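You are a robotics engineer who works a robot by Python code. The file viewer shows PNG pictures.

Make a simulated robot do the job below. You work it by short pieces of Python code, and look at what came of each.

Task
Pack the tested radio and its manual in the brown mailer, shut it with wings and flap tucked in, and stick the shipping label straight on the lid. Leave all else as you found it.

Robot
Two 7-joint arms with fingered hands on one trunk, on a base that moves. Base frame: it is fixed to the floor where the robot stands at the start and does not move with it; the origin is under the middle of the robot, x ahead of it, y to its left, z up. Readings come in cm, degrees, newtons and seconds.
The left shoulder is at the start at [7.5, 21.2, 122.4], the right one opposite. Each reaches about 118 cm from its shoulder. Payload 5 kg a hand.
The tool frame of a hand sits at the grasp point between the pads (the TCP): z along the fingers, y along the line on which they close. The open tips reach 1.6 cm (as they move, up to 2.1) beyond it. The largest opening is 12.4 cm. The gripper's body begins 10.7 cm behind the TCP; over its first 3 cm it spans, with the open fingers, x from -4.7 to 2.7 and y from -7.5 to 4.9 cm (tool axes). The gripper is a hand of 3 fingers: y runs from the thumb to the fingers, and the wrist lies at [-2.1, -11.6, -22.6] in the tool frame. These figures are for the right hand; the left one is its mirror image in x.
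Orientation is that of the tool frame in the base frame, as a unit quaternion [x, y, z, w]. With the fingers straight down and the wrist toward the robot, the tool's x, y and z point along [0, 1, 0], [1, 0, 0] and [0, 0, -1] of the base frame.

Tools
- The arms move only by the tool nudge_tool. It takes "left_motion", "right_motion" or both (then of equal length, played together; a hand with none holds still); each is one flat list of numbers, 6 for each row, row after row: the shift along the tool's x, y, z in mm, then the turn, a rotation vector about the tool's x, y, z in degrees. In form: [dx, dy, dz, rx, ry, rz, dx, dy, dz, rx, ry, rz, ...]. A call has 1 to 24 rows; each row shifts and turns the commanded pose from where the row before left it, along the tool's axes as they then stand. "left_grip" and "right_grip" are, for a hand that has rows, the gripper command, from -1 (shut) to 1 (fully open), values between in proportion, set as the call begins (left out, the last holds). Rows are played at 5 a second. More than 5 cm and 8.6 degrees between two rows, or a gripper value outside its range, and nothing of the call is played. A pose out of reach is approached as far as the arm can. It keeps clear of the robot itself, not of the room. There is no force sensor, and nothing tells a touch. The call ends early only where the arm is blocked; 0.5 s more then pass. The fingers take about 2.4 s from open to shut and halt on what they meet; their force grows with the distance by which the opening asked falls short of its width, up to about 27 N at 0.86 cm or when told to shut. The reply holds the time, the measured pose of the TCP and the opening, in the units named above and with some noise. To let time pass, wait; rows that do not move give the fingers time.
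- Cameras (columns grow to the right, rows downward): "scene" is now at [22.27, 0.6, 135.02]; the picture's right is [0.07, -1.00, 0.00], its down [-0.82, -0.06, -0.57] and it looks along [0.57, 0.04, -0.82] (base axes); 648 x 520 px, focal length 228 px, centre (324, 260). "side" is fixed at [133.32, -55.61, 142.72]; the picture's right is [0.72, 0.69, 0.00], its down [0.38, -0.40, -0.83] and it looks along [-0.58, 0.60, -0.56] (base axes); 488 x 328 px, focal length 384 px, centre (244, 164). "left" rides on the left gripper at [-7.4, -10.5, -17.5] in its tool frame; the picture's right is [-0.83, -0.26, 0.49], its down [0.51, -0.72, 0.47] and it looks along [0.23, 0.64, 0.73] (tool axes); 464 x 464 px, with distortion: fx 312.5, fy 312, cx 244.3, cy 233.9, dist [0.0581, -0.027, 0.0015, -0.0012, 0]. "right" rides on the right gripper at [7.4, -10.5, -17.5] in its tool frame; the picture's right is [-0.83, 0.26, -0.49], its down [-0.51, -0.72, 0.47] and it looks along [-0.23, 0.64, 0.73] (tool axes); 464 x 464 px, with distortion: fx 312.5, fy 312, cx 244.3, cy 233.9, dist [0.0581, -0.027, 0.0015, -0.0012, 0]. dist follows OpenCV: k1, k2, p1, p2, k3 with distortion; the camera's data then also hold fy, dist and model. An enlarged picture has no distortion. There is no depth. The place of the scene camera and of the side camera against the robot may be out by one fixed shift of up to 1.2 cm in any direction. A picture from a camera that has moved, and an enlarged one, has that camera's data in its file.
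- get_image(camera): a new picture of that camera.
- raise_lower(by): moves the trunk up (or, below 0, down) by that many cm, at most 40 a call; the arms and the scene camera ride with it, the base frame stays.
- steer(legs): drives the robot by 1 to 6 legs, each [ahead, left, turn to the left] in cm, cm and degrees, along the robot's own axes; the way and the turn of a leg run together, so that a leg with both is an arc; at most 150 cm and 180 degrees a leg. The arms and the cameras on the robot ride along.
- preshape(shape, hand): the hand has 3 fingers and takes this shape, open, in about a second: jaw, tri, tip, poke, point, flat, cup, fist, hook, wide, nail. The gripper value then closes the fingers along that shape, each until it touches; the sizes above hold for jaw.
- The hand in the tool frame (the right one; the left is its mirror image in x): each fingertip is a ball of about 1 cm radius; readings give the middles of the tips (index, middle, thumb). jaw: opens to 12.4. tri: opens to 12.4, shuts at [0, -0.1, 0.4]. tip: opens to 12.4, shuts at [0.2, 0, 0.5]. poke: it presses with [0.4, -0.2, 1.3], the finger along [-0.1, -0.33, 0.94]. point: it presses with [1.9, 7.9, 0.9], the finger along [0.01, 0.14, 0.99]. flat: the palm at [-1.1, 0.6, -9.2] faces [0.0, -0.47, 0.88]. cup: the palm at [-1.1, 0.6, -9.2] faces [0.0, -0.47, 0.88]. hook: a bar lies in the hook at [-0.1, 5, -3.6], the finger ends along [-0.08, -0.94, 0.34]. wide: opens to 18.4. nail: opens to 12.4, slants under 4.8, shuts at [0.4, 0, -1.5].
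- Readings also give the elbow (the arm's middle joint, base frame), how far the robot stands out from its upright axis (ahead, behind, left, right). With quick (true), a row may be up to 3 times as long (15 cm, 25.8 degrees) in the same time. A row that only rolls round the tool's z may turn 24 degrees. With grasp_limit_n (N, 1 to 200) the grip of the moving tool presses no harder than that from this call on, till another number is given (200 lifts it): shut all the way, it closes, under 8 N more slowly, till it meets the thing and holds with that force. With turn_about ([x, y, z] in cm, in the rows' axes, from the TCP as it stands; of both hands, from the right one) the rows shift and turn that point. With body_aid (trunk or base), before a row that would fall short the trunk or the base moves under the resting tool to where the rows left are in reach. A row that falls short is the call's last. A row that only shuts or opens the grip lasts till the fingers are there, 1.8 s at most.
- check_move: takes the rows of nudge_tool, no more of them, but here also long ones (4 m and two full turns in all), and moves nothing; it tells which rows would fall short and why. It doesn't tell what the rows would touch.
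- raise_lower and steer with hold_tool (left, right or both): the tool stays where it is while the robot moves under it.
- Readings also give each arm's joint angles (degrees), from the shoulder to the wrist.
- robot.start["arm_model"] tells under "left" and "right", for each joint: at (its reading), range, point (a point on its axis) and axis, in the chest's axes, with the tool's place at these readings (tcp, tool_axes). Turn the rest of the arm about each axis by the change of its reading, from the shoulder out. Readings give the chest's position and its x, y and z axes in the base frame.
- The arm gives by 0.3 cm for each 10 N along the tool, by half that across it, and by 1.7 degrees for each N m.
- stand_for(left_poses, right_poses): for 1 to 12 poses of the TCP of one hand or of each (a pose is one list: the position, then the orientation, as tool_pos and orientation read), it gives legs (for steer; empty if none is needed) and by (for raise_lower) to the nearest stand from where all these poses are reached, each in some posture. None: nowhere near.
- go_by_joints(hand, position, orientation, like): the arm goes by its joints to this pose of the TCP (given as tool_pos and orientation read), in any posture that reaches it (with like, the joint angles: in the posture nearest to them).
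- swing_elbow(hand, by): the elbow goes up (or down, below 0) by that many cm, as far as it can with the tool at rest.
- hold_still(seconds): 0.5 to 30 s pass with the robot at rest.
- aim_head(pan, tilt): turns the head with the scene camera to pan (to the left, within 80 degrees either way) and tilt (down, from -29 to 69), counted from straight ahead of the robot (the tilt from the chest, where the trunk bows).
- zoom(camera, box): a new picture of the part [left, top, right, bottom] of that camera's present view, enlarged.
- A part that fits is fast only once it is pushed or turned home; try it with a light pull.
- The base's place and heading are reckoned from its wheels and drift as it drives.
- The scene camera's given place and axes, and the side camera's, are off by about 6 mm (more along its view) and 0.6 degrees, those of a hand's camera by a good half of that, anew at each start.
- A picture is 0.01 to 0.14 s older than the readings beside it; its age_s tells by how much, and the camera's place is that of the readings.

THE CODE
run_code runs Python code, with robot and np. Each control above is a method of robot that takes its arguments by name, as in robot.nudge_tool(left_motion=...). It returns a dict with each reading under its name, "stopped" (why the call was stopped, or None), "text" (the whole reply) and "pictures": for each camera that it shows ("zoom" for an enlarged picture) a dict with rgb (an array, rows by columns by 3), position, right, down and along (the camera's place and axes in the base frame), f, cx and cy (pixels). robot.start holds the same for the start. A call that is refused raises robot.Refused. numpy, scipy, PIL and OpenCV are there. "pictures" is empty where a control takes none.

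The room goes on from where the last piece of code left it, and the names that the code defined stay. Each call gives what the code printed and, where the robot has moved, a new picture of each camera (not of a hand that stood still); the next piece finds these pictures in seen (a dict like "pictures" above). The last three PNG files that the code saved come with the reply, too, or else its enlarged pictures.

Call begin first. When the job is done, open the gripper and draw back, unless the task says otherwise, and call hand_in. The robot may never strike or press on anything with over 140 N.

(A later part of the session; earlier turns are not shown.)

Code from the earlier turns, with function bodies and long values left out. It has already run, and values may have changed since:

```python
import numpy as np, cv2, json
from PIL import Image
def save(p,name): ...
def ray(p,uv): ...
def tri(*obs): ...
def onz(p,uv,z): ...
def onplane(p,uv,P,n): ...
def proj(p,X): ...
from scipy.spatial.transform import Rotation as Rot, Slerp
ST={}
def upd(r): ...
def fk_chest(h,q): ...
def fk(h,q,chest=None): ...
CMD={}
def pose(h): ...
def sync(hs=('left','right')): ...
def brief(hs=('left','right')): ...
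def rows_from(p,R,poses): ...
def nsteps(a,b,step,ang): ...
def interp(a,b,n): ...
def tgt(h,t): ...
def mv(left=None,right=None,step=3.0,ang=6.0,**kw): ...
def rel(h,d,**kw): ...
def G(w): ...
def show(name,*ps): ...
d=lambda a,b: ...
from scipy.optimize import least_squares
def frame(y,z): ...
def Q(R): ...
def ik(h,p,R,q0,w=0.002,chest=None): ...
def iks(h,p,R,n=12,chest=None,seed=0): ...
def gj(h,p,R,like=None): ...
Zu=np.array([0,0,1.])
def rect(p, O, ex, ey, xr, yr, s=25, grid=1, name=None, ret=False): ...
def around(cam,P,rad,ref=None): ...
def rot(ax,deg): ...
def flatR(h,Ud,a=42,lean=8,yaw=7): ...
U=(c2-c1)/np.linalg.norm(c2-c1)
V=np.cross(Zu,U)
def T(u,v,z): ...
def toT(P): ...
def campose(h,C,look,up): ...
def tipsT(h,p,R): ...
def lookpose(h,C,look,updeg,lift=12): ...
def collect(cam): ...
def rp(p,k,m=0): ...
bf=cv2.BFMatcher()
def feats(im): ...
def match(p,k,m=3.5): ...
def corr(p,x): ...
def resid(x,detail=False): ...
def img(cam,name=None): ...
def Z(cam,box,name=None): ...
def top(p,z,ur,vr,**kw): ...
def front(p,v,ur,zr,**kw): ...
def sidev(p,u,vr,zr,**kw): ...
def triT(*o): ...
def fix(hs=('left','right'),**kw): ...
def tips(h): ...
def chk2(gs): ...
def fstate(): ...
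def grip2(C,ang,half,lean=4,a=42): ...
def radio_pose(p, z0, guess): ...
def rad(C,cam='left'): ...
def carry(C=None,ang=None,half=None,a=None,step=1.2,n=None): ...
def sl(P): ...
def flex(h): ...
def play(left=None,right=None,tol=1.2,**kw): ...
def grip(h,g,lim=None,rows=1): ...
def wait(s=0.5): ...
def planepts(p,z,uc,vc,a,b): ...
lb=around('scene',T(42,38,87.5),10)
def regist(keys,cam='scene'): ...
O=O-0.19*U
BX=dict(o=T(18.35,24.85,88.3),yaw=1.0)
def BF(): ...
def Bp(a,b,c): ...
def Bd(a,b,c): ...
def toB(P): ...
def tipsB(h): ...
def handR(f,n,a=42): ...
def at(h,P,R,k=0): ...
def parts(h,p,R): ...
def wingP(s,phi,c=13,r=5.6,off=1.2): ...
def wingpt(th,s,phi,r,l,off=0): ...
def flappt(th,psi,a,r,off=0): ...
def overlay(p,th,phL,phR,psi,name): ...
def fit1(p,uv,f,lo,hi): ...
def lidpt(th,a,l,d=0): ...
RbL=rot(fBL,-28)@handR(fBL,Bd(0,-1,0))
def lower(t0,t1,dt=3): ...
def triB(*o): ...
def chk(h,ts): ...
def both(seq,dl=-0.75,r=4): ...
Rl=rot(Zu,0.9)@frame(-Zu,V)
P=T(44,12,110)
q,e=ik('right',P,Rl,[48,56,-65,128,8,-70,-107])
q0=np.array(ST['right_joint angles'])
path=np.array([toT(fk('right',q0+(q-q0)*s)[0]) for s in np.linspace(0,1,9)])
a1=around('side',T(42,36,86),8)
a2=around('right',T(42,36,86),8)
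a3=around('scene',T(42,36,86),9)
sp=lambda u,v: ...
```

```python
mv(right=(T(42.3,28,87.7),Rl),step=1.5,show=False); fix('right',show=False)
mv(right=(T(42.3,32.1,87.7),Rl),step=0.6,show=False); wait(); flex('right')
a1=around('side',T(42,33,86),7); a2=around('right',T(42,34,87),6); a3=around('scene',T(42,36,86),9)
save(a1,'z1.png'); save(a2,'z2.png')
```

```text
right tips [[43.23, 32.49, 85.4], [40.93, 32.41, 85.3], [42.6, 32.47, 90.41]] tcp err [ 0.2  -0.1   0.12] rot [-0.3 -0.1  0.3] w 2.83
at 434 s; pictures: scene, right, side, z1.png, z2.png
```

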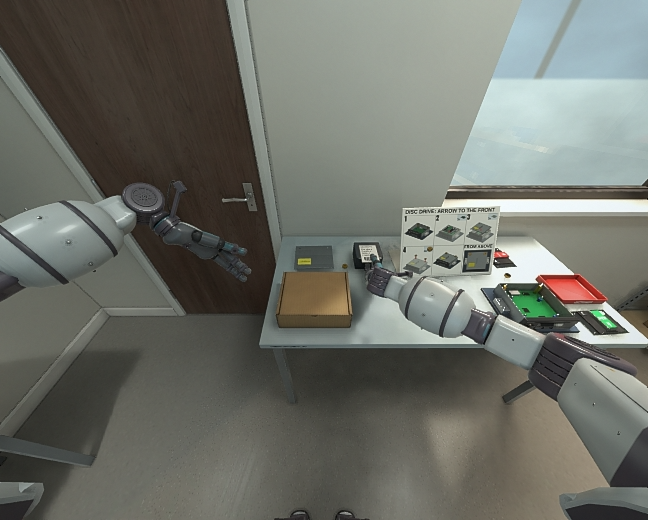

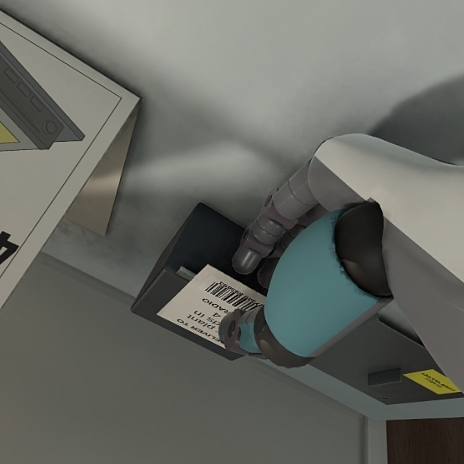

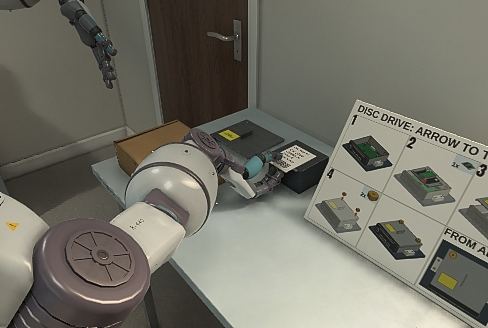

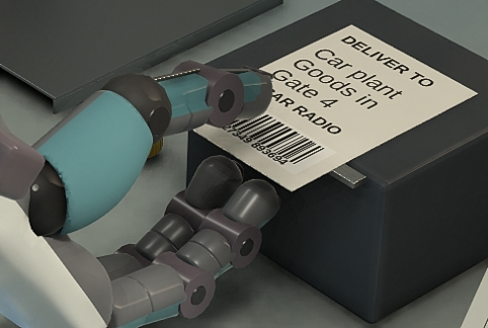

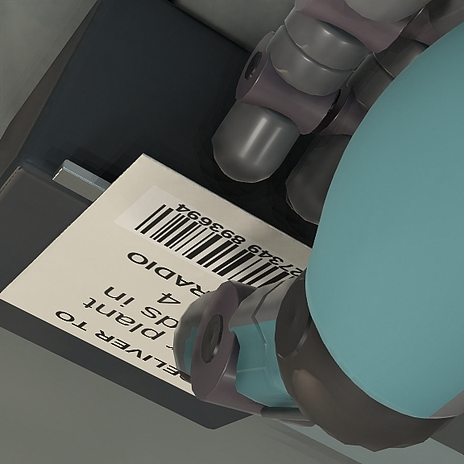

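```python
print('index',triT((a1,(258,198)),(a2,(243,152))),'nr',triT((a1,(293,192)),(a2,(141,153))),'fr',triT((a1,(478,91)),(a2,(0,296))),'bar',triT((a1,(353,183)),(a2,(55,172))))
p,R=pose('right'); I=p+R@np.array(ST['right_fingertips'][0]); print(proj(a1,I),proj(a2,I))
```

```text
index (array([42.69, 33.37, 84.79]), np.float64(0.21)) nr (array([45.42, 32.62, 86.91]), np.float64(0.2)) fr (array([45.26, 43.92, 87.16]), np.float64(0.16)) bar (array([46.79, 34.7 , 87.25]), np.float64(0.25))
[[253.16087868 194.65977744]] [[237.70764135 138.8063824 ]]
at 434 s; pictures: none, as the robot has not moved
```

```python
mv(right=(T(42.2,32.45,87.55),Rl),step=0.15,show=False); wait(); flex('right')
grip('right',G(1.0),12); wait(); save(around('side',T(42,33,86),7),'z1.png')
grip('right',-1,12); wait(1); flex('right')
a1=around('side',T(42,34,86),7); a2=around('right',T(42,35,87),7)
save(a1,'z2.png'); save(a2,'z3.png')
```

```text
right tips [[43.03, 32.86, 85.21], [40.73, 32.79, 85.11], [42.4, 32.84, 90.22]] tcp err [ 0.1  -0.08  0.08] rot [-0.3 -0.1  0. ] w 2.83
right w 1.19 [[0.77, 1.37, 0.42], [-1.59, 1.42, 0.48], [0.01, -1.36, 0.31]] None
right w 0.0 [[0.78, 0.68, 0.51], [-1.56, 0.8, 0.57], [-0.03, -0.99, 0.3]] None
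right tips [[43.16, 32.78, 87.02], [40.67, 32.79, 86.92], [42.23, 32.76, 88.57]] tcp err [ 0.1  -0.09  0.08] rot [-0.4 -0.2  0.1] w 0.0
at 439 s; pictures: scene, right, side, z1.png, z2.png, z3.png
```

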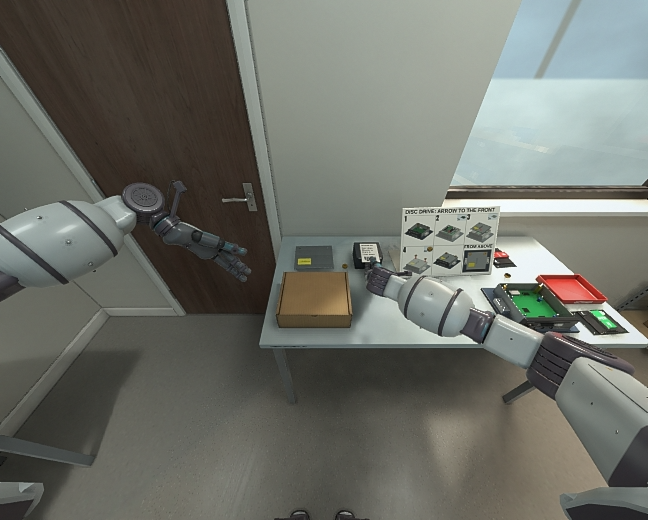

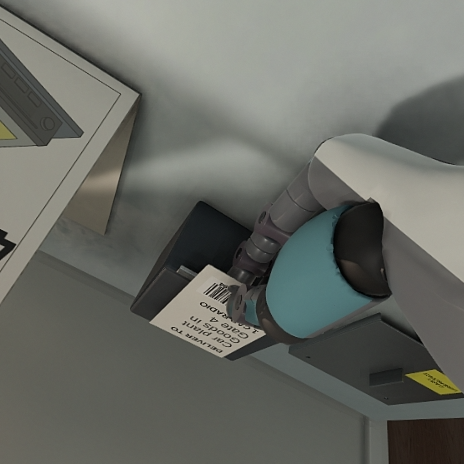

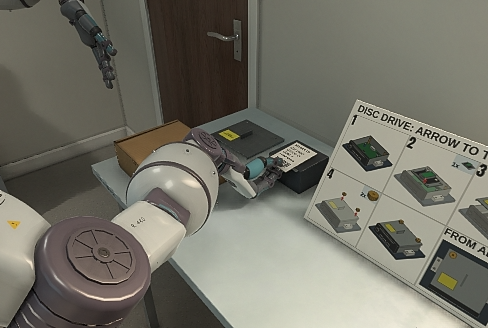

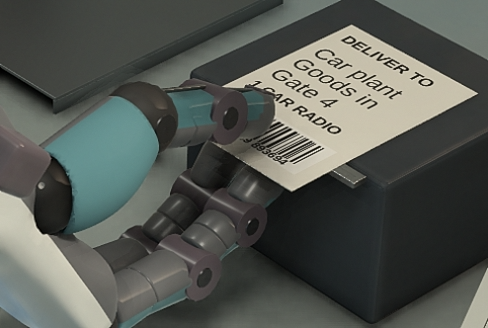

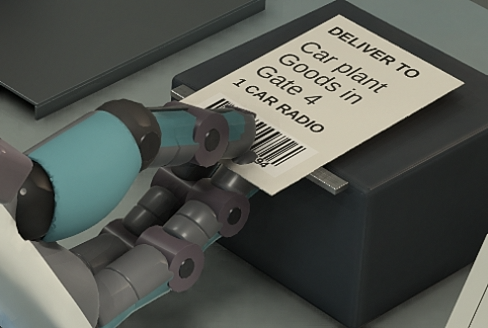

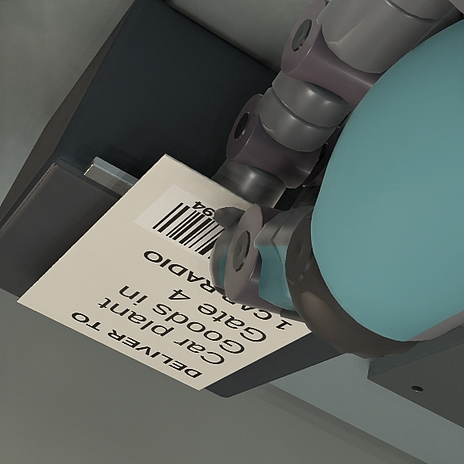

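```python
rel('right',1.5*Zu-1.5*V,step=0.3,show=False); wait(); flex('right')
save(around('side',T(42,34,88),8),'z1.png')
rel('right',4*Zu-5*V,step=0.7,show=False); wait(1); flex('right')
a1=around('side',T(42,30,93),8); a2=around('right',T(42,30,93),7)
save(a1,'z2.png'); save(a2,'z3.png')
```

```text
right tips [[43.02, 31.15, 88.56], [40.53, 31.15, 88.46], [42.1, 31.13, 90.11]] tcp err [-0.03 -0.22  0.12] rot [-0.4 -0.1  0.4] w 0.0
right tips [[43.09, 26.45, 92.41], [40.77, 26.36, 92.44], [42.22, 26.39, 94.06]] tcp err [0.09 0.05 0.07] rot [-0.2 -0.1 -0.1] w 0.0
at 445 s; pictures: scene, right, side, z1.png, z2.png, z3.png
```

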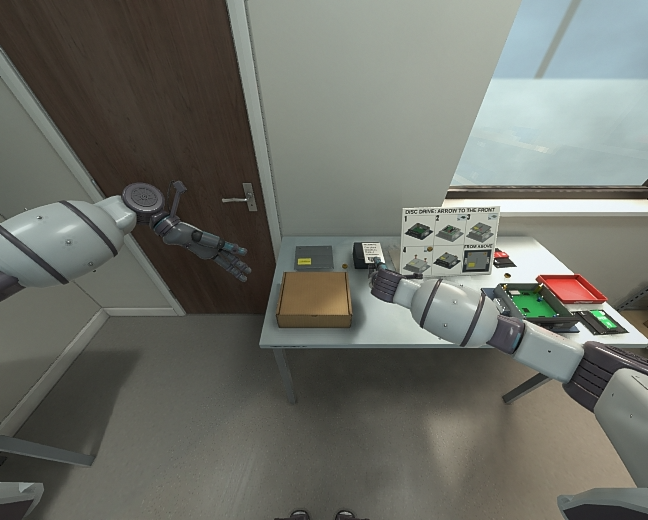

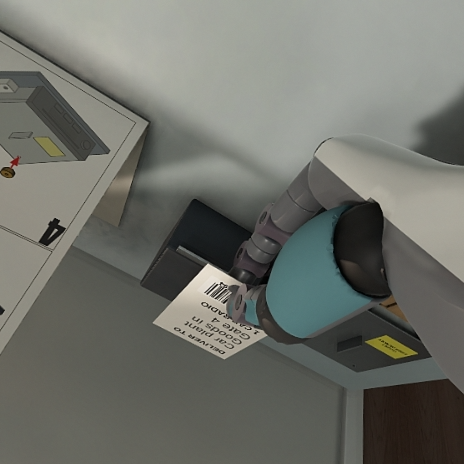

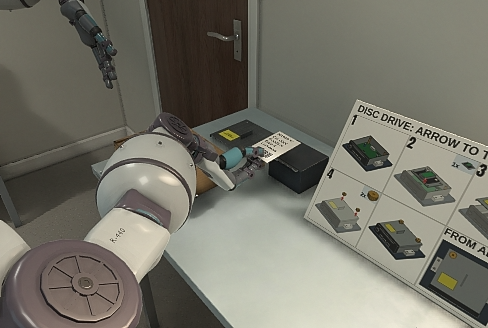

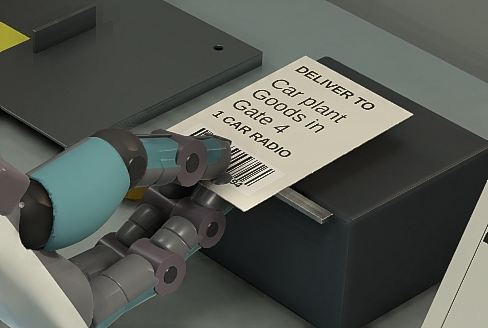

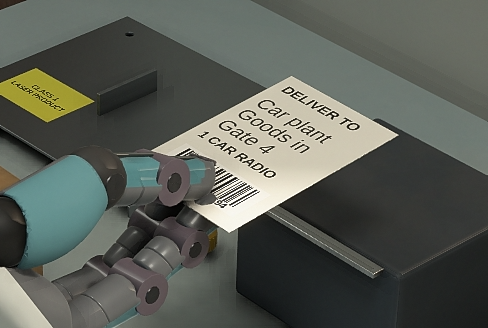

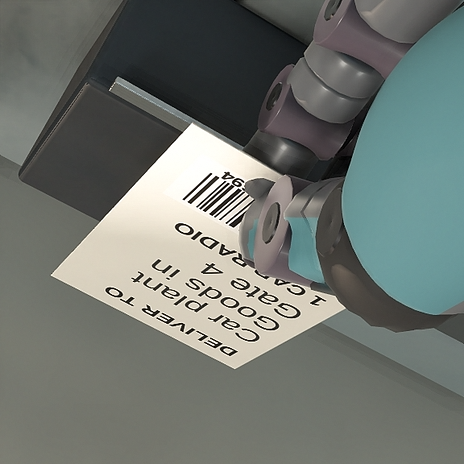

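```python
Oold=O+0.19*U
LC=Oold+41.97*U+37.38*V+87.5*Zu; Ul=rot(Zu,0.88)@U; Vl=np.cross(Zu,Ul)
LT=rect(lb,LC,Ul,Vl,(-4.2,4.2),(-6.1,6.1),s=40,grid=0,ret=True); kT,dT=feats(LT)
PT=np.array([[-4.2+k.pt[0]/40,6.1-k.pt[1]/40,0] for k in kT])
def label_obs(p,C,R):
    im=rect(p,C,R[:,0],R[:,1],(-7,7),(-9,9),s=40,grid=0,ret=True); k,d=feats(im)
    ms=[x for x,y in bf.knnMatch(dT,d,k=2) if x.distance<0.8*y.distance]
    A=PT[[m.queryIdx for m in ms]]; Bq=np.array([[-7+k[m.trainIdx].pt[0]/40,9-k[m.trainIdx].pt[1]/40] for m in ms])
    H,inl=cv2.findHomography(A[:,:2],Bq,cv2.RANSAC,0.06); inl=inl.ravel()>0
    return A[inl],proj(p,C+Bq[inl,:1]*R[:,0]+Bq[inl,1:]*R[:,1])
def label_pose(ps,C,R):
    ob=[(p,)+label_obs(p,C,R) for p in ps]
    def f(x):
        R2=R@Rot.from_rotvec(np.radians(x[3:])).as_matrix()
        return np.concatenate([(proj(p,C+x[:3]+A@R2.T)-uv).ravel() for p,A,uv in ob])
    s=least_squares(f,np.zeros(6),loss='soft_l1'); C2=C+s.x[:3]; R2=R@Rot.from_rotvec(np.radians(s.x[3:])).as_matrix()
    e=Rot.from_matrix(BF().T@R2).as_euler('ZXY',degrees=True)
    print('n',[len(o[1]) for o in ob],'rms',np.sqrt(np.mean(s.fun**2)).round(2),'C',toB(C2).round(2),'yaw,pitch,roll',e.round(2))
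    return C2,R2
p,R=pose('right'); R0=rot(U,6)@np.stack([Ul,Vl,Zu],1); C0=p+5.0*R0[:,1]+0.2*Zu
Cr,Rr_=label_pose([a2],C0,R0); Cs,Rs_=label_pose([a1],C0,R0)
a3=around('scene',C0,9); label_pose([a3],C0,R0)
print('in tool',(R.T@(Cr-p)).round(2),(R.T@Rr_).round(3))
sB=around('scene',Bp(0,-10,0),15); rect(sB,Bp(0,0,0.1),Bd(1,0,0),Bd(0,1,0),(-15,15),(-22,2),s=32,name='z1.png'); Image.fromarray(LT).save('z2.png')
```

```text
n [78] rms 0.42 C [23.27  6.22  5.23] yaw,pitch,roll [-0.06  4.7   0.99]
n [104] rms 0.28 C [23.72  5.96  5.17] yaw,pitch,roll [0.09 4.76 0.9 ]
n [164] rms 0.4 C [23.6   5.99  5.22] yaw,pitch,roll [0.33 4.69 1.21]
in tool [-0.67 -0.43  5.34] [[ 1.     0.003  0.019]
 [ 0.019 -0.085 -0.996]
 [-0.001  0.996 -0.085]]
at 445 s; pictures: z1.png, z2.png
```

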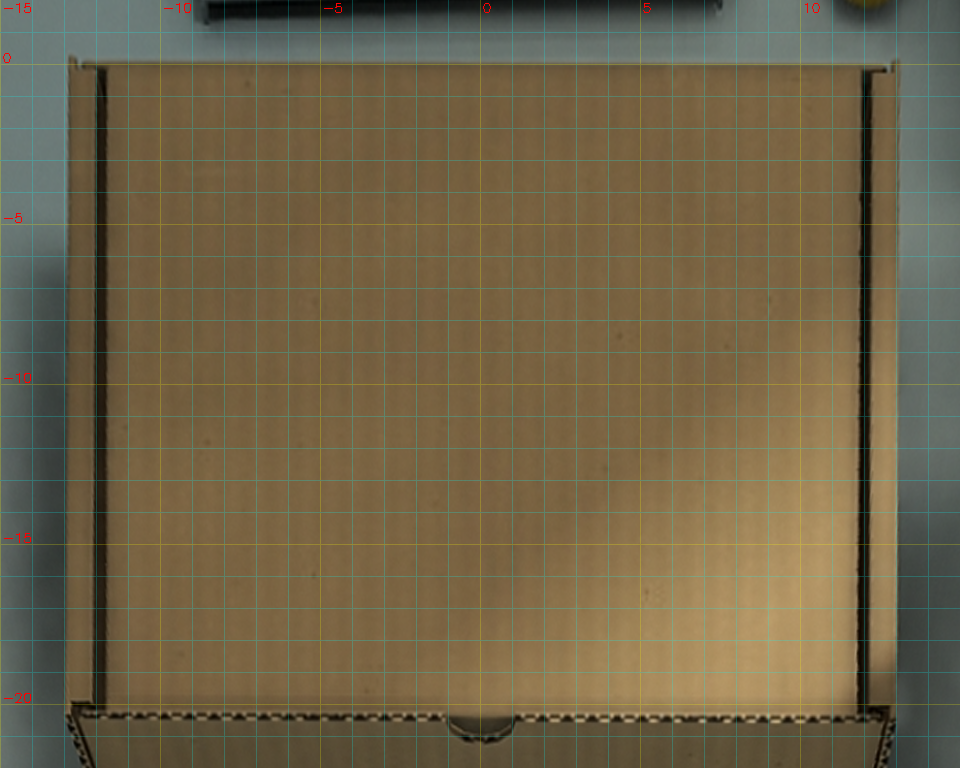

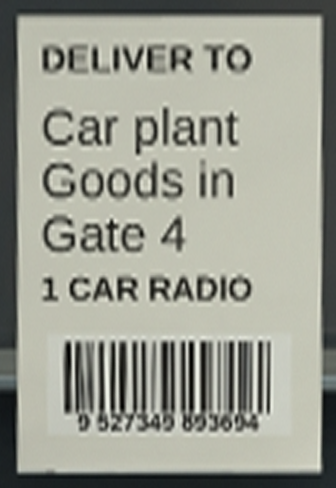

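```python
BX['yaw']=0.45
p,R=pose('right'); LIN=(R.T@(0.5*(Cr+Cs)-p), R.T@Rr_)
def labT(h,tau=21,a=0,b=-4.3,yaw=0):
    RL=rot(Zu,yaw)@BF()@rot([1,0,0],-tau); C=Bp(a,b,h)-5.7*RL[:,1]; return C,RL
def toolfor(C,RL):
    R=RL@LIN[1].T; return C-R@LIN[0],R
tA=toolfor(*labT(9,10,a=12,b=-1)); tB=toolfor(*labT(6)); tC=toolfor(*labT(2.5))
assert chk('right',[(CMD['right'][0]+6*Zu,None),tA,tB,toolfor(*labT(0.2))])
rel('right',6*Zu,step=1.2,show=False); mv(right=tA,step=1.5,ang=3,show=False); mv(right=tB,step=1.5,ang=3,show=False); wait(); sync('right'); mv(right=tC,step=0.7); wait()
def labnow():
    p,R=pose('right'); return p+R@LIN[0],R@LIN[1]
C0,R0=labnow(); a2=around('right',C0,8); a1=around('side',C0,11); a4=around('left',C0,10)
for a_ in(a2,a4):
    try: label_pose([a_],C0,R0)
    except Exception as e: print('no match',e)
save(a2,'z1.png'); save(a1,'z2.png'); save(a4,'z3.png')
```

```text
every row is in reach
right pos [ 59.1  -10.17  94.66] err [-0.3   0.14 -0.1 ] [-0.1 -0.1  0. ] w 0.0 q [55.8, 23.2, -71.7, 111.7, 26.6, -95.9, -107.4] elb [94.34, -43.17, 107.71]
 t 454.3 stopped None chest [52.27, -73.31, 137.82]
n [69] rms 0.41 C [-0.39 -9.37  4.54] yaw,pitch,roll [ -0.03 -20.34  -0.49]
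n [78] rms 0.37 C [-0.16 -9.62  4.35] yaw,pitch,roll [  0.19 -20.9   -0.27]
at 455 s; pictures: scene, right, side, z1.png, z2.png, z3.png
```

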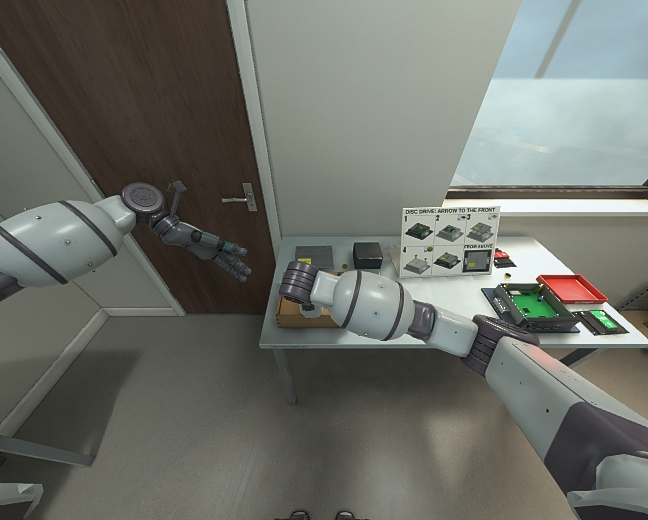

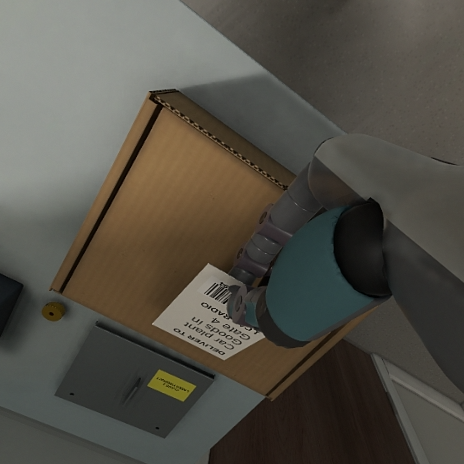

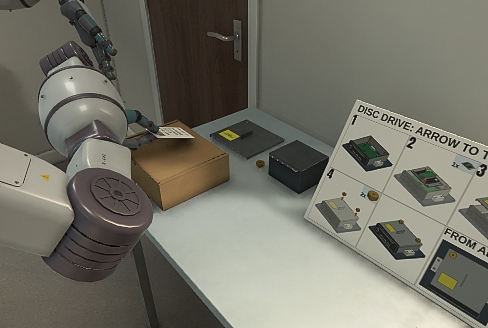

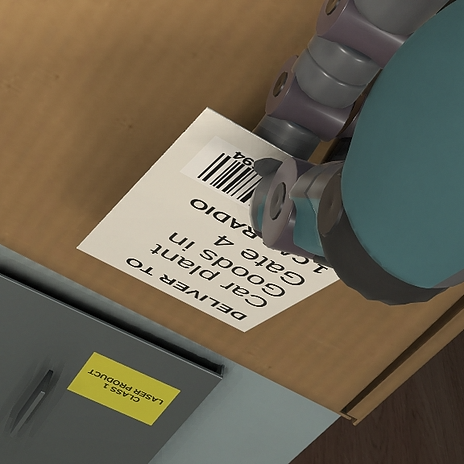

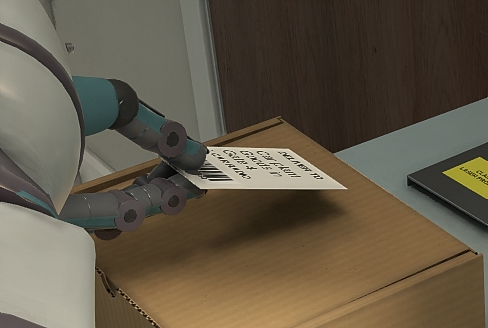

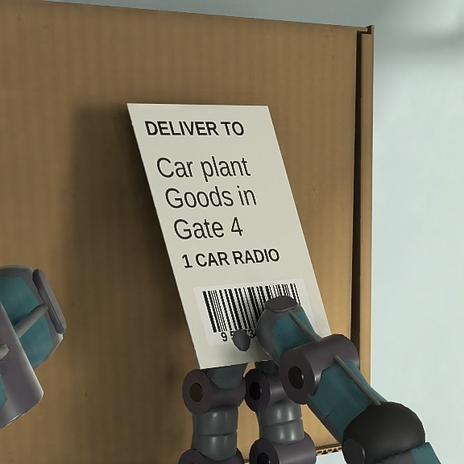

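```python
sync('left'); mv(left=at('left',Bp(-6,-4.5,11),RbL,1),show=False); fix('left',show=False); mv(left=at('left',Bp(0,-5.0,6.0),RbL,1),step=1,show=False)
mv(right=toolfor(*labT(0.9,a=0.2)),left=at('left',Bp(0,-5.0,4.0),RbL,1),step=0.4,show=False); wait(); flex('right'); print(tipsB('left'))
C0,R0=labnow(); a2=around('right',C0,8); a1=around('side',C0,9)
Cn,Rn=label_pose([a2],C0,R0); print('far edge',toB(Cn+5.7*Rn[:,1]).round(2))
save(a2,'z1.png'); save(a1,'z2.png')
```

```text
right tips [[19.92, 10.67, 92.3], [17.58, 10.46, 92.24], [19.02, 11.07, 93.7]] tcp err [-0.04  0.07 -0.12] rot [-0.  -0.1  0.2] w 0.0
[[ 1.84 -4.43  7.01]
 [ 0.1  -5.06  4.01]
 [ 1.38 -2.57 13.27]]
n [64] rms 0.37 C [-0.   -9.6   2.88] yaw,pitch,roll [ -0.13 -20.42  -1.14]
far edge [ 0.01 -4.26  0.89]
at 463 s; pictures: scene, right, left, side, z1.png, z2.png
```

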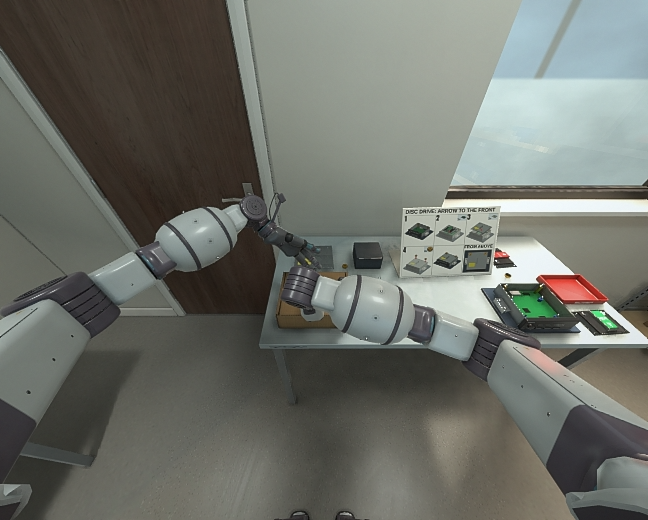

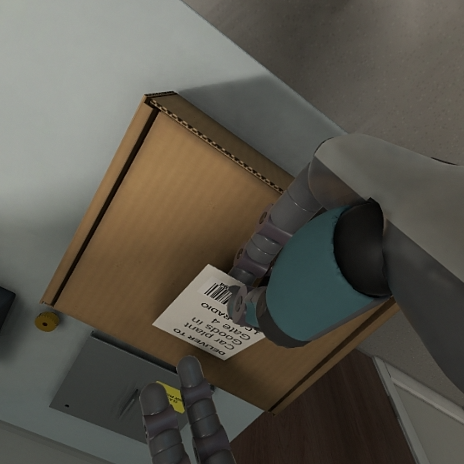

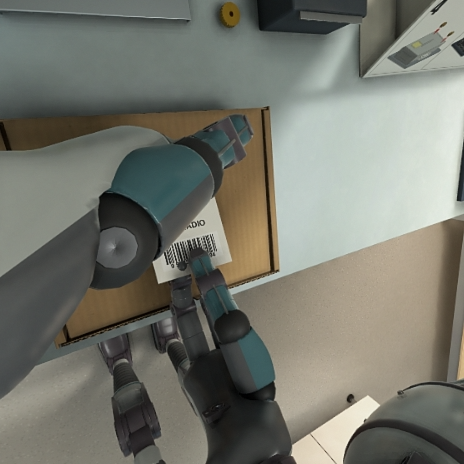

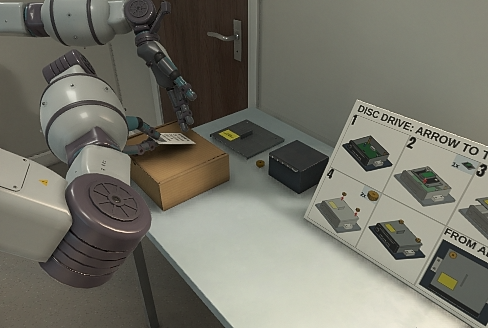

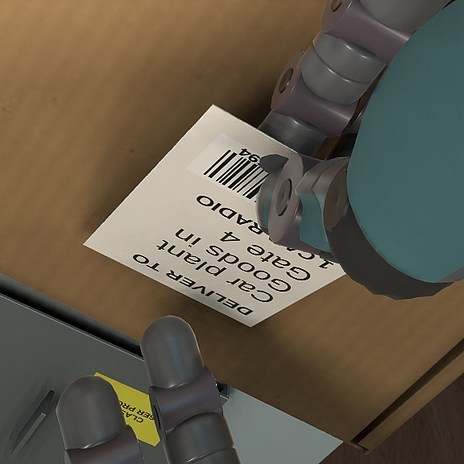

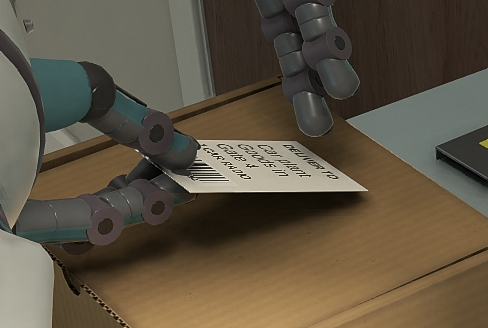

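```python
print('PIP',toB(onplane(a1,(103,227),Bp(2.4,0,0),Bd(1,0,0))).round(2),'link',toB(onplane(a1,(50,241),Bp(1.5,0,0),Bd(1,0,0))).round(2))
C,RL=labT(0.1,a=0.2); RL=RL@rot([0,1,0],0.8)
mv(right=toolfor(C,RL),step=0.15,show=False); wait(); flex('right')
C0,R0=labnow(); a2=around('right',C0,8); Cn,Rn=label_pose([a2],C0,R0); print('far edge',toB(Cn+5.7*Rn[:,1]).round(2))
save(around('side',C0,9),'z1.png')
mv(left=at('left',Bp(0,-5.1,2.2),RbL,1),step=0.4,show=False); wait(); print(tipsB('left')[1])
save(around('side',C0,9),'z2.png'); save(around('right',C0,8),'z3.png')
```

```text
PIP [  2.4  -19.09   3.57] link [  1.5  -21.66   3.31]
right tips [[19.81, 10.53, 91.47], [17.46, 10.34, 91.44], [18.95, 11.01, 92.94]] tcp err [-0.14 -0.06 -0.14] rot [-0.   0.2  0. ] w 0.0
n [66] rms 0.41 C [ 0.1  -9.37  2.12] yaw,pitch,roll [ -0.36 -20.25   0.31]
far edge [ 0.13 -4.03  0.14]
[-0.03 -5.02  2.41]
at 467 s; pictures: scene, right, left, side, z1.png, z2.png, z3.png
```

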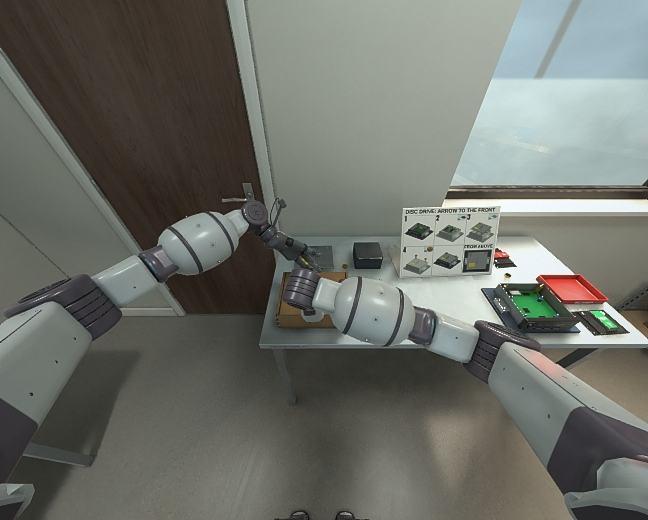

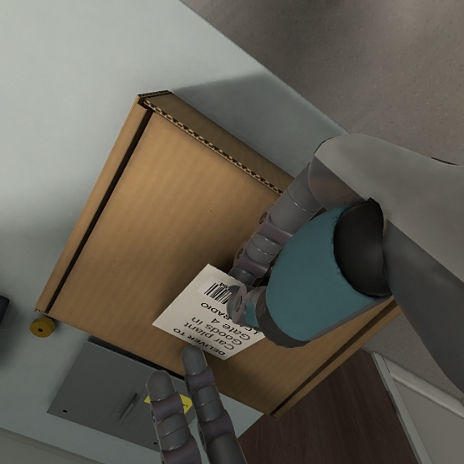

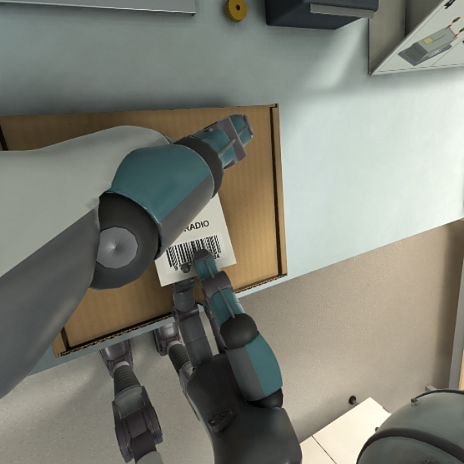

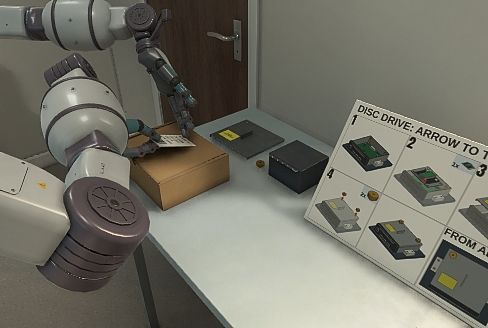

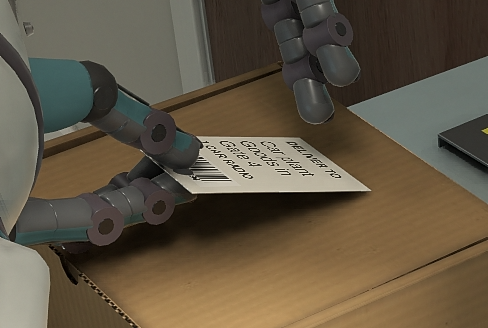

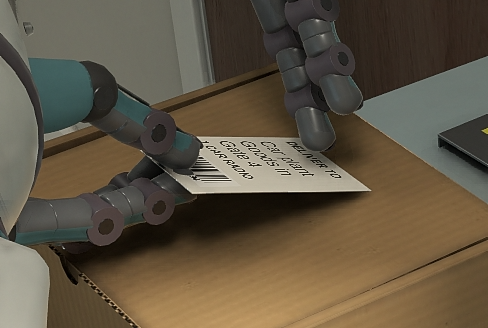

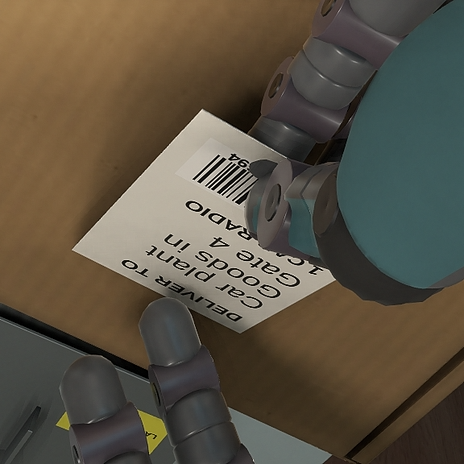

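```python
mv(left=at('left',Bp(0,-5.1,1.1),RbL,1),step=0.15,show=False); wait(); flex('left'); print(tipsB('left')[1])
a2=around('right',C0,8); Cn,Rn=label_pose([a2],C0,R0); print('far edge',toB(Cn+5.7*Rn[:,1]).round(2))
grip('right',G(1.2)); wait(); print(tipsB('right'),tipsB('left')[1])
a2=around('right',C0,8); Cn,Rn=label_pose([a2],Cn,Rn); print('far edge',toB(Cn+5.7*Rn[:,1]).round(2))
save(around('side',C0,9),'z1.png'); save(a2,'z2.png')
```

```text
left tips [[20.48, 20.36, 92.81], [18.69, 20.06, 89.88], [19.88, 22.26, 99.15]] tcp err [0.18 0.05 0.29] rot [ 0.8 -0.4  0. ] w 0.0
[ 0.3  -4.79  1.58]
n [49] rms 0.42 C [-0.06 -9.4   2.18] yaw,pitch,roll [ -0.23 -20.74  -0.13]
far edge [-0.04 -4.06  0.16]
right w 1.06 [[0.83, 1.51, 0.53], [-1.52, 1.38, 0.36], [-0.02, -1.75, 0.4]] None
[[  1.16 -14.65   2.58]
 [ -1.1  -14.57   2.67]
 [  0.41 -13.19   5.64]] [ 0.15 -5.44  1.42]
n [41] rms 0.5 C [  0.23 -10.71   2.19] yaw,pitch,roll [  0.69 -19.53  -0.38]
far edge [ 0.17 -5.34  0.28]
at 472 s; pictures: scene, right, left, side, z1.png, z2.png
```

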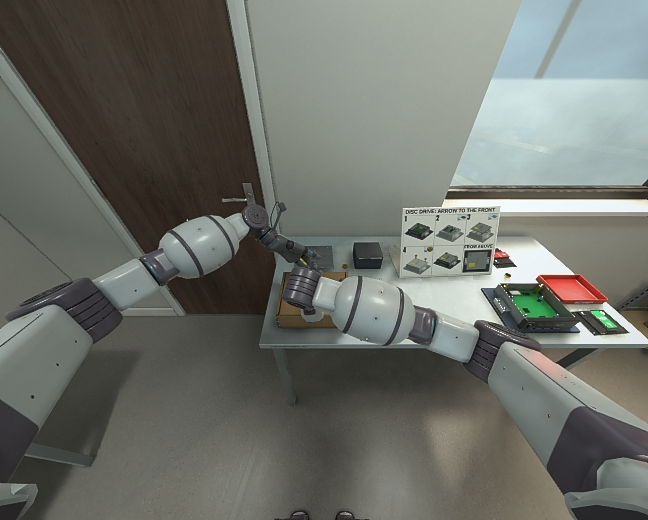

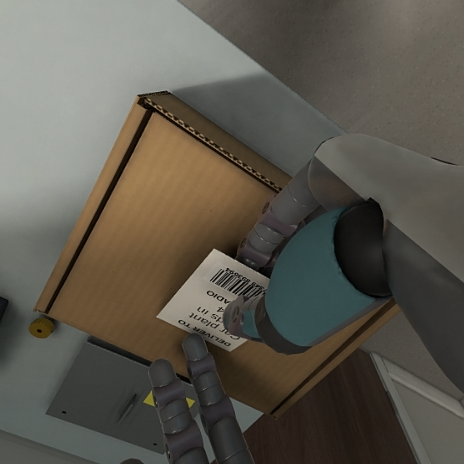

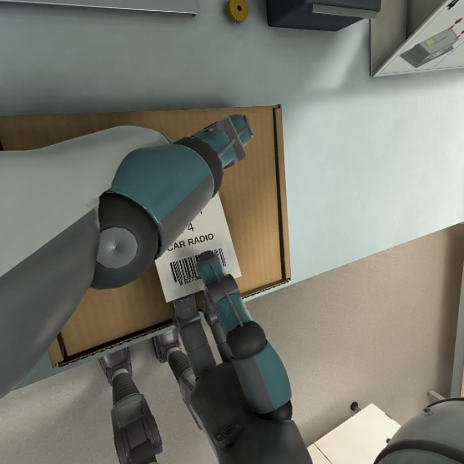

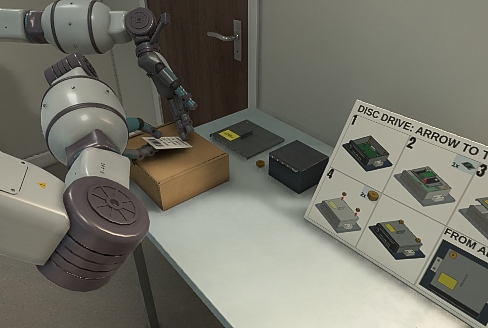

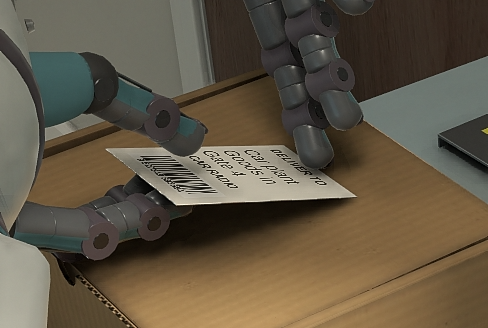

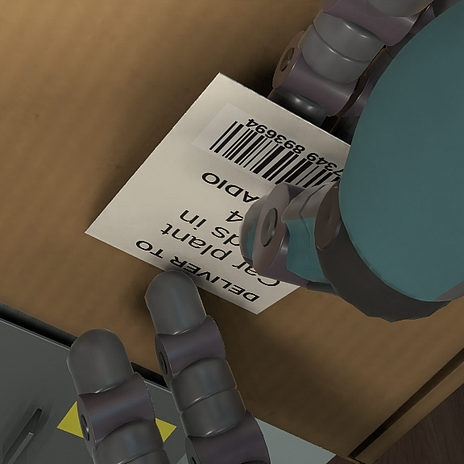

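```python
mv(left=at('left',Bp(0,-5.1,3.4),RbL,1),step=0.4,show=False); wait()
Cn,Rn=label_pose([around('right',Cn,8)],Cn,Rn); print('far edge',toB(Cn+5.7*Rn[:,1]).round(2))
rel('right',1.7*Bd(0,1,0),step=0.2,show=False); wait(); print(tipsB('right'))
a2=around('right',Cn+1.5*V,8); Cn,Rn=label_pose([a2],Cn+1.5*V,Rn); print('far edge',toB(Cn+5.7*Rn[:,1]).round(2))
save(around('side',C0,9),'z1.png'); save(a2,'z2.png')
```

```text
n [49] rms 0.45 C [  0.12 -10.78   2.14] yaw,pitch,roll [  1.03 -20.46  -0.4 ]
far edge [ 0.02 -5.44  0.14]
[[  1.28 -13.11   2.22]
 [ -1.02 -13.05   2.23]
 [  0.51 -11.66   5.28]]
n [34] rms 0.41 C [-0.09 -9.54  2.1 ] yaw,pitch,roll [  0.3  -19.67   0.16]
far edge [-0.12 -4.18  0.18]
at 477 s; pictures: scene, right, left, side, z1.png, z2.png
```

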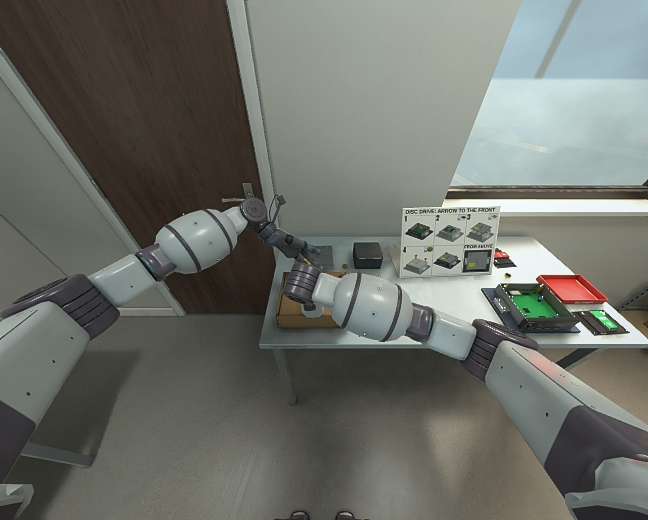

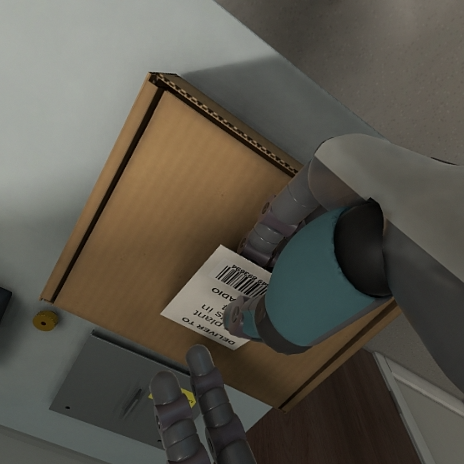

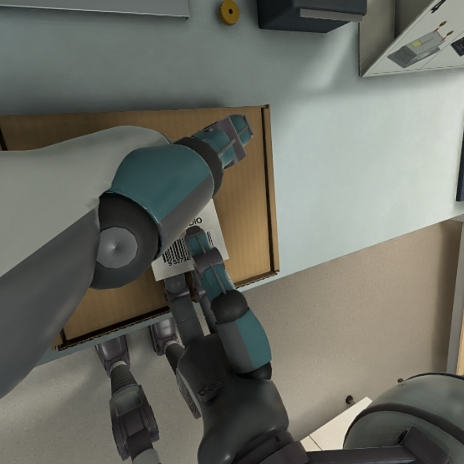

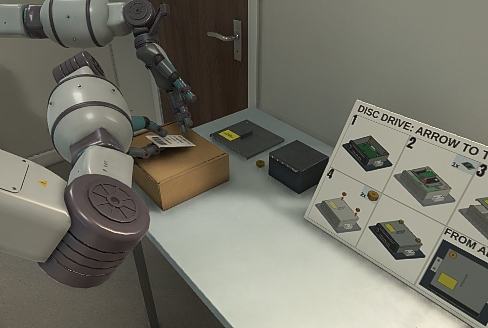

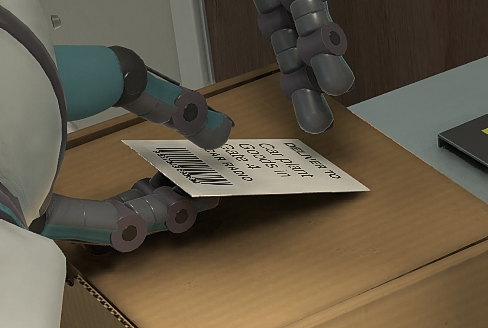

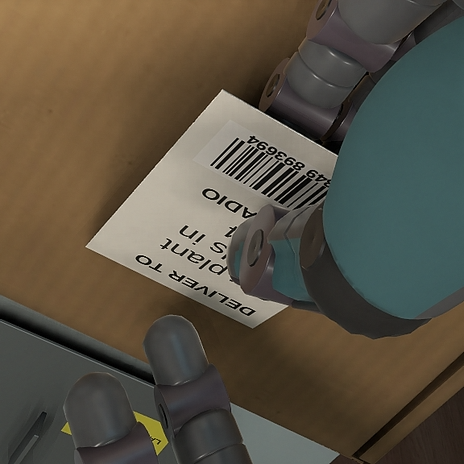

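```python
mv(left=at('left',Bp(0,-5.75,3.2),RbL,1),step=0.4,show=False)
mv(left=at('left',Bp(0,-5.75,1.3),RbL,1),step=0.2,show=False); wait(); flex('left'); print(tipsB('left')[1])
def look():
    global Cn,Rn,a2
    a2=around('right',Cn,8); Cn,Rn=label_pose([a2],Cn,Rn); print('  far edge',toB(Cn+5.7*Rn[:,1]).round(2),'left tip',tipsB('left')[1],'right tip',tipsB('right')[0])
look()
rel('right',1.0*Bd(0,-1,0),step=0.15,show=False); wait(); look()
save(around('side',C0,9),'z1.png'); save(a2,'z2.png')
```

```text
left tips [[20.38, 19.82, 93.06], [18.81, 19.24, 90.16], [19.78, 21.53, 99.43]] tcp err [ 0.05 -0.03  0.37] rot [ 0.9 -0.3 -0.1] w 0.0
[ 0.42 -5.61  1.86]
n [25] rms 0.4 C [-0.13 -9.19  2.18] yaw,pitch,roll [ -0.64 -18.82  -0.39]
  far edge [-0.07 -3.8   0.34] left tip [ 0.42 -5.61  1.86] right tip [  1.37 -13.07   2.27]
n [28] rms 0.32 C [-0.07 -9.65  1.99] yaw,pitch,roll [ -0.57 -17.5   -0.64]
  far edge [-0.02 -4.21  0.28] left tip [ 0.13 -5.43  1.77] right tip [  1.25 -13.98   2.27]
at 484 s; pictures: scene, right, left, side, z1.png, z2.png
```

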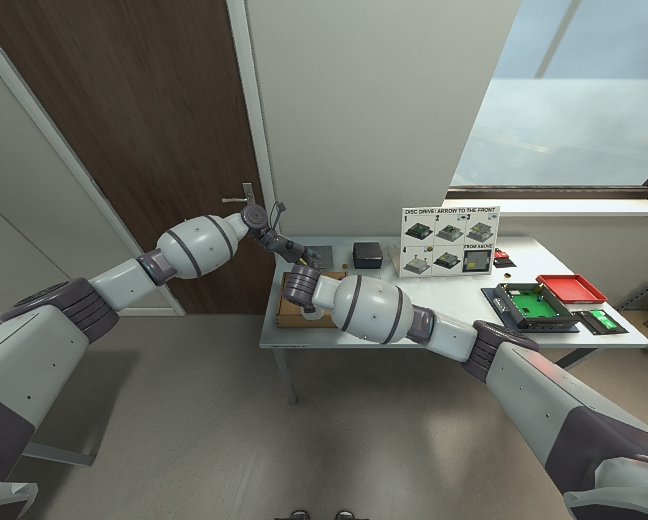

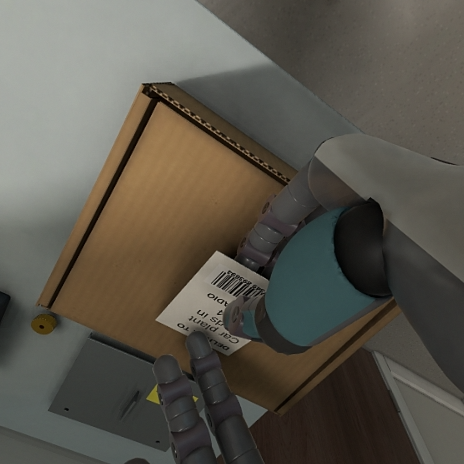

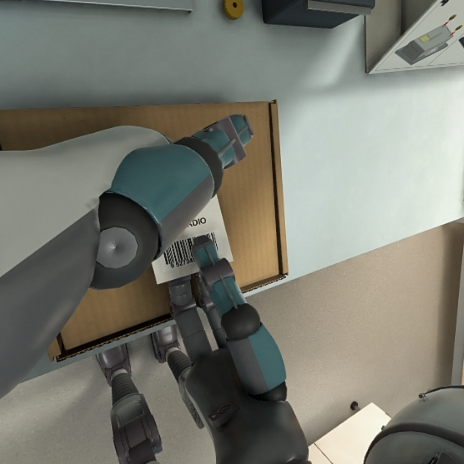

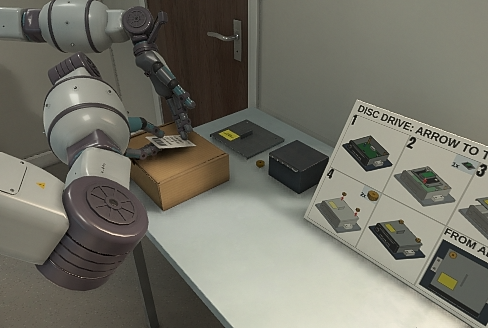

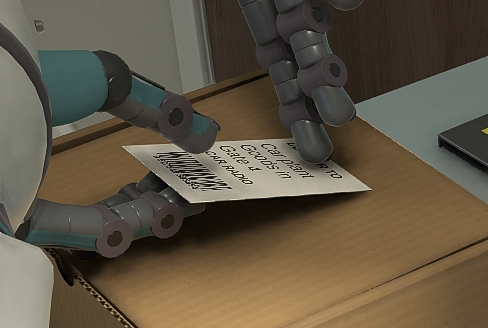

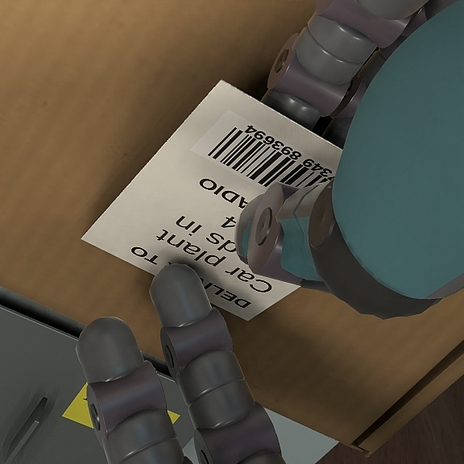

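```python
def step_right(db,dc,dp,lc):
    p,R=CMD['right']; tip=p+R@np.array([0,1.45,0.45]); R2=rot(Bd(1,0,0),-dp)@R
    t=(tip+db*Bd(0,1,0)+dc*Zu-R2@np.array([0,1.45,0.45]),R2)
    mv(right=t,left=at('left',Bp(0,-5.75,lc),RbL,1),step=0.12,ang=1.0,show=False); wait(); look()
step_right(-0.8,-0.55,8,1.15)
save(around('side',C0,9),'z1.png')
step_right(-0.9,-0.1,0,1.0)
save(around('side',C0,9),'z2.png'); save(a2,'z3.png')
```

```text
n [38] rms 0.4 C [-0.11 -9.62  1.64] yaw,pitch,roll [ -0.5  -13.34  -0.59]
  far edge [-0.07 -4.07  0.32] left tip [ 0.17 -5.44  1.81] right tip [  1.19 -14.71   1.77]
n [58] rms 0.45 C [-0.03 -9.54  1.49] yaw,pitch,roll [ -0.51 -11.87  -0.37]
  far edge [ 0.02 -3.96  0.32] left tip [ 0.15 -5.29  1.7 ] right tip [  1.18 -15.85   1.77]
at 489 s; pictures: scene, right, left, side, z1.png, z2.png, z3.png
```

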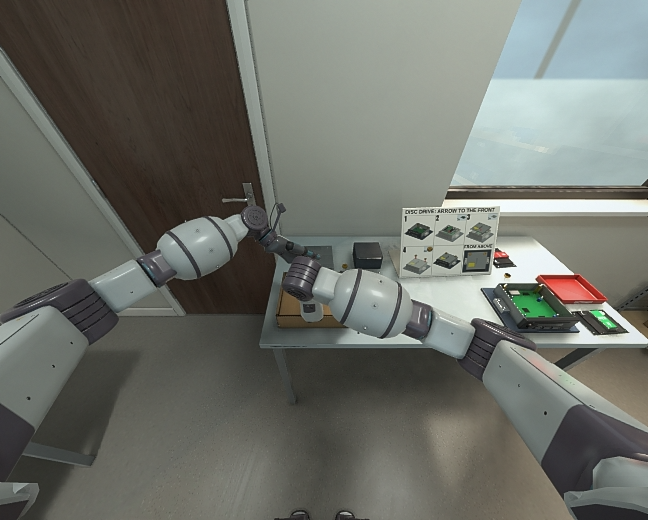

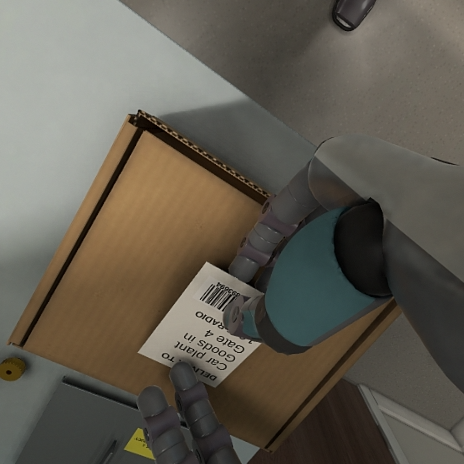

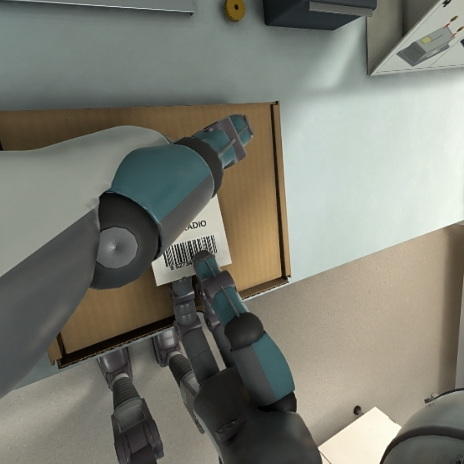

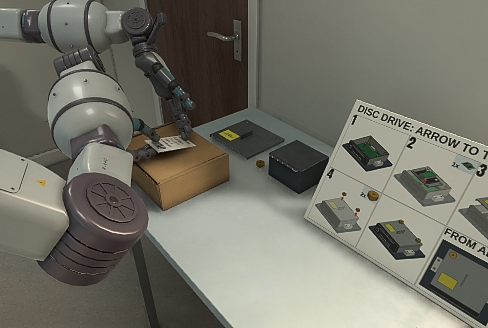

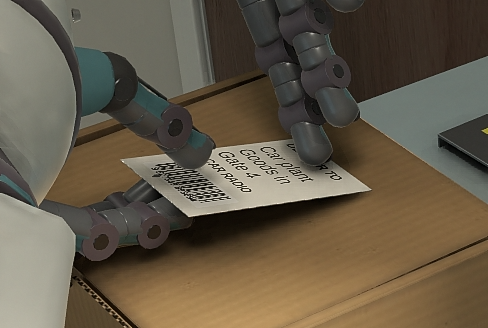

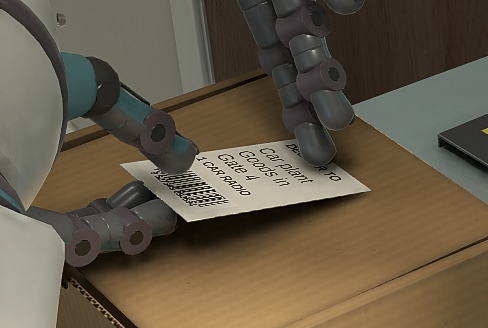

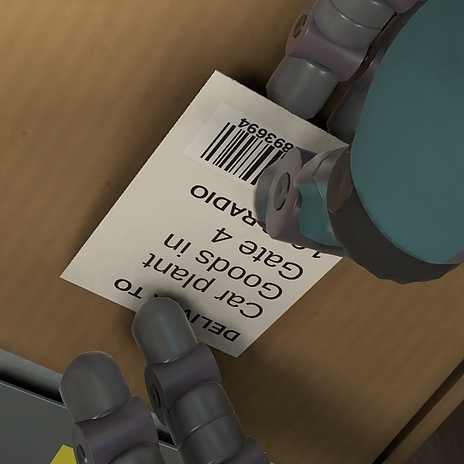

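```python
step_right(-1.3,0,0,0.8)
save(around('side',C0,9),'z1.png'); save(a2,'z2.png')
```

```text
n [44] rms 0.49 C [-0.05 -9.96  0.01] yaw,pitch,roll [-0.55  1.8  -0.63]
  far edge [ 0.   -4.27  0.19] left tip [ 0.17 -5.37  1.59] right tip [  1.31 -16.91   1.91]
at 492 s; pictures: scene, right, side, z1.png, z2.png
```

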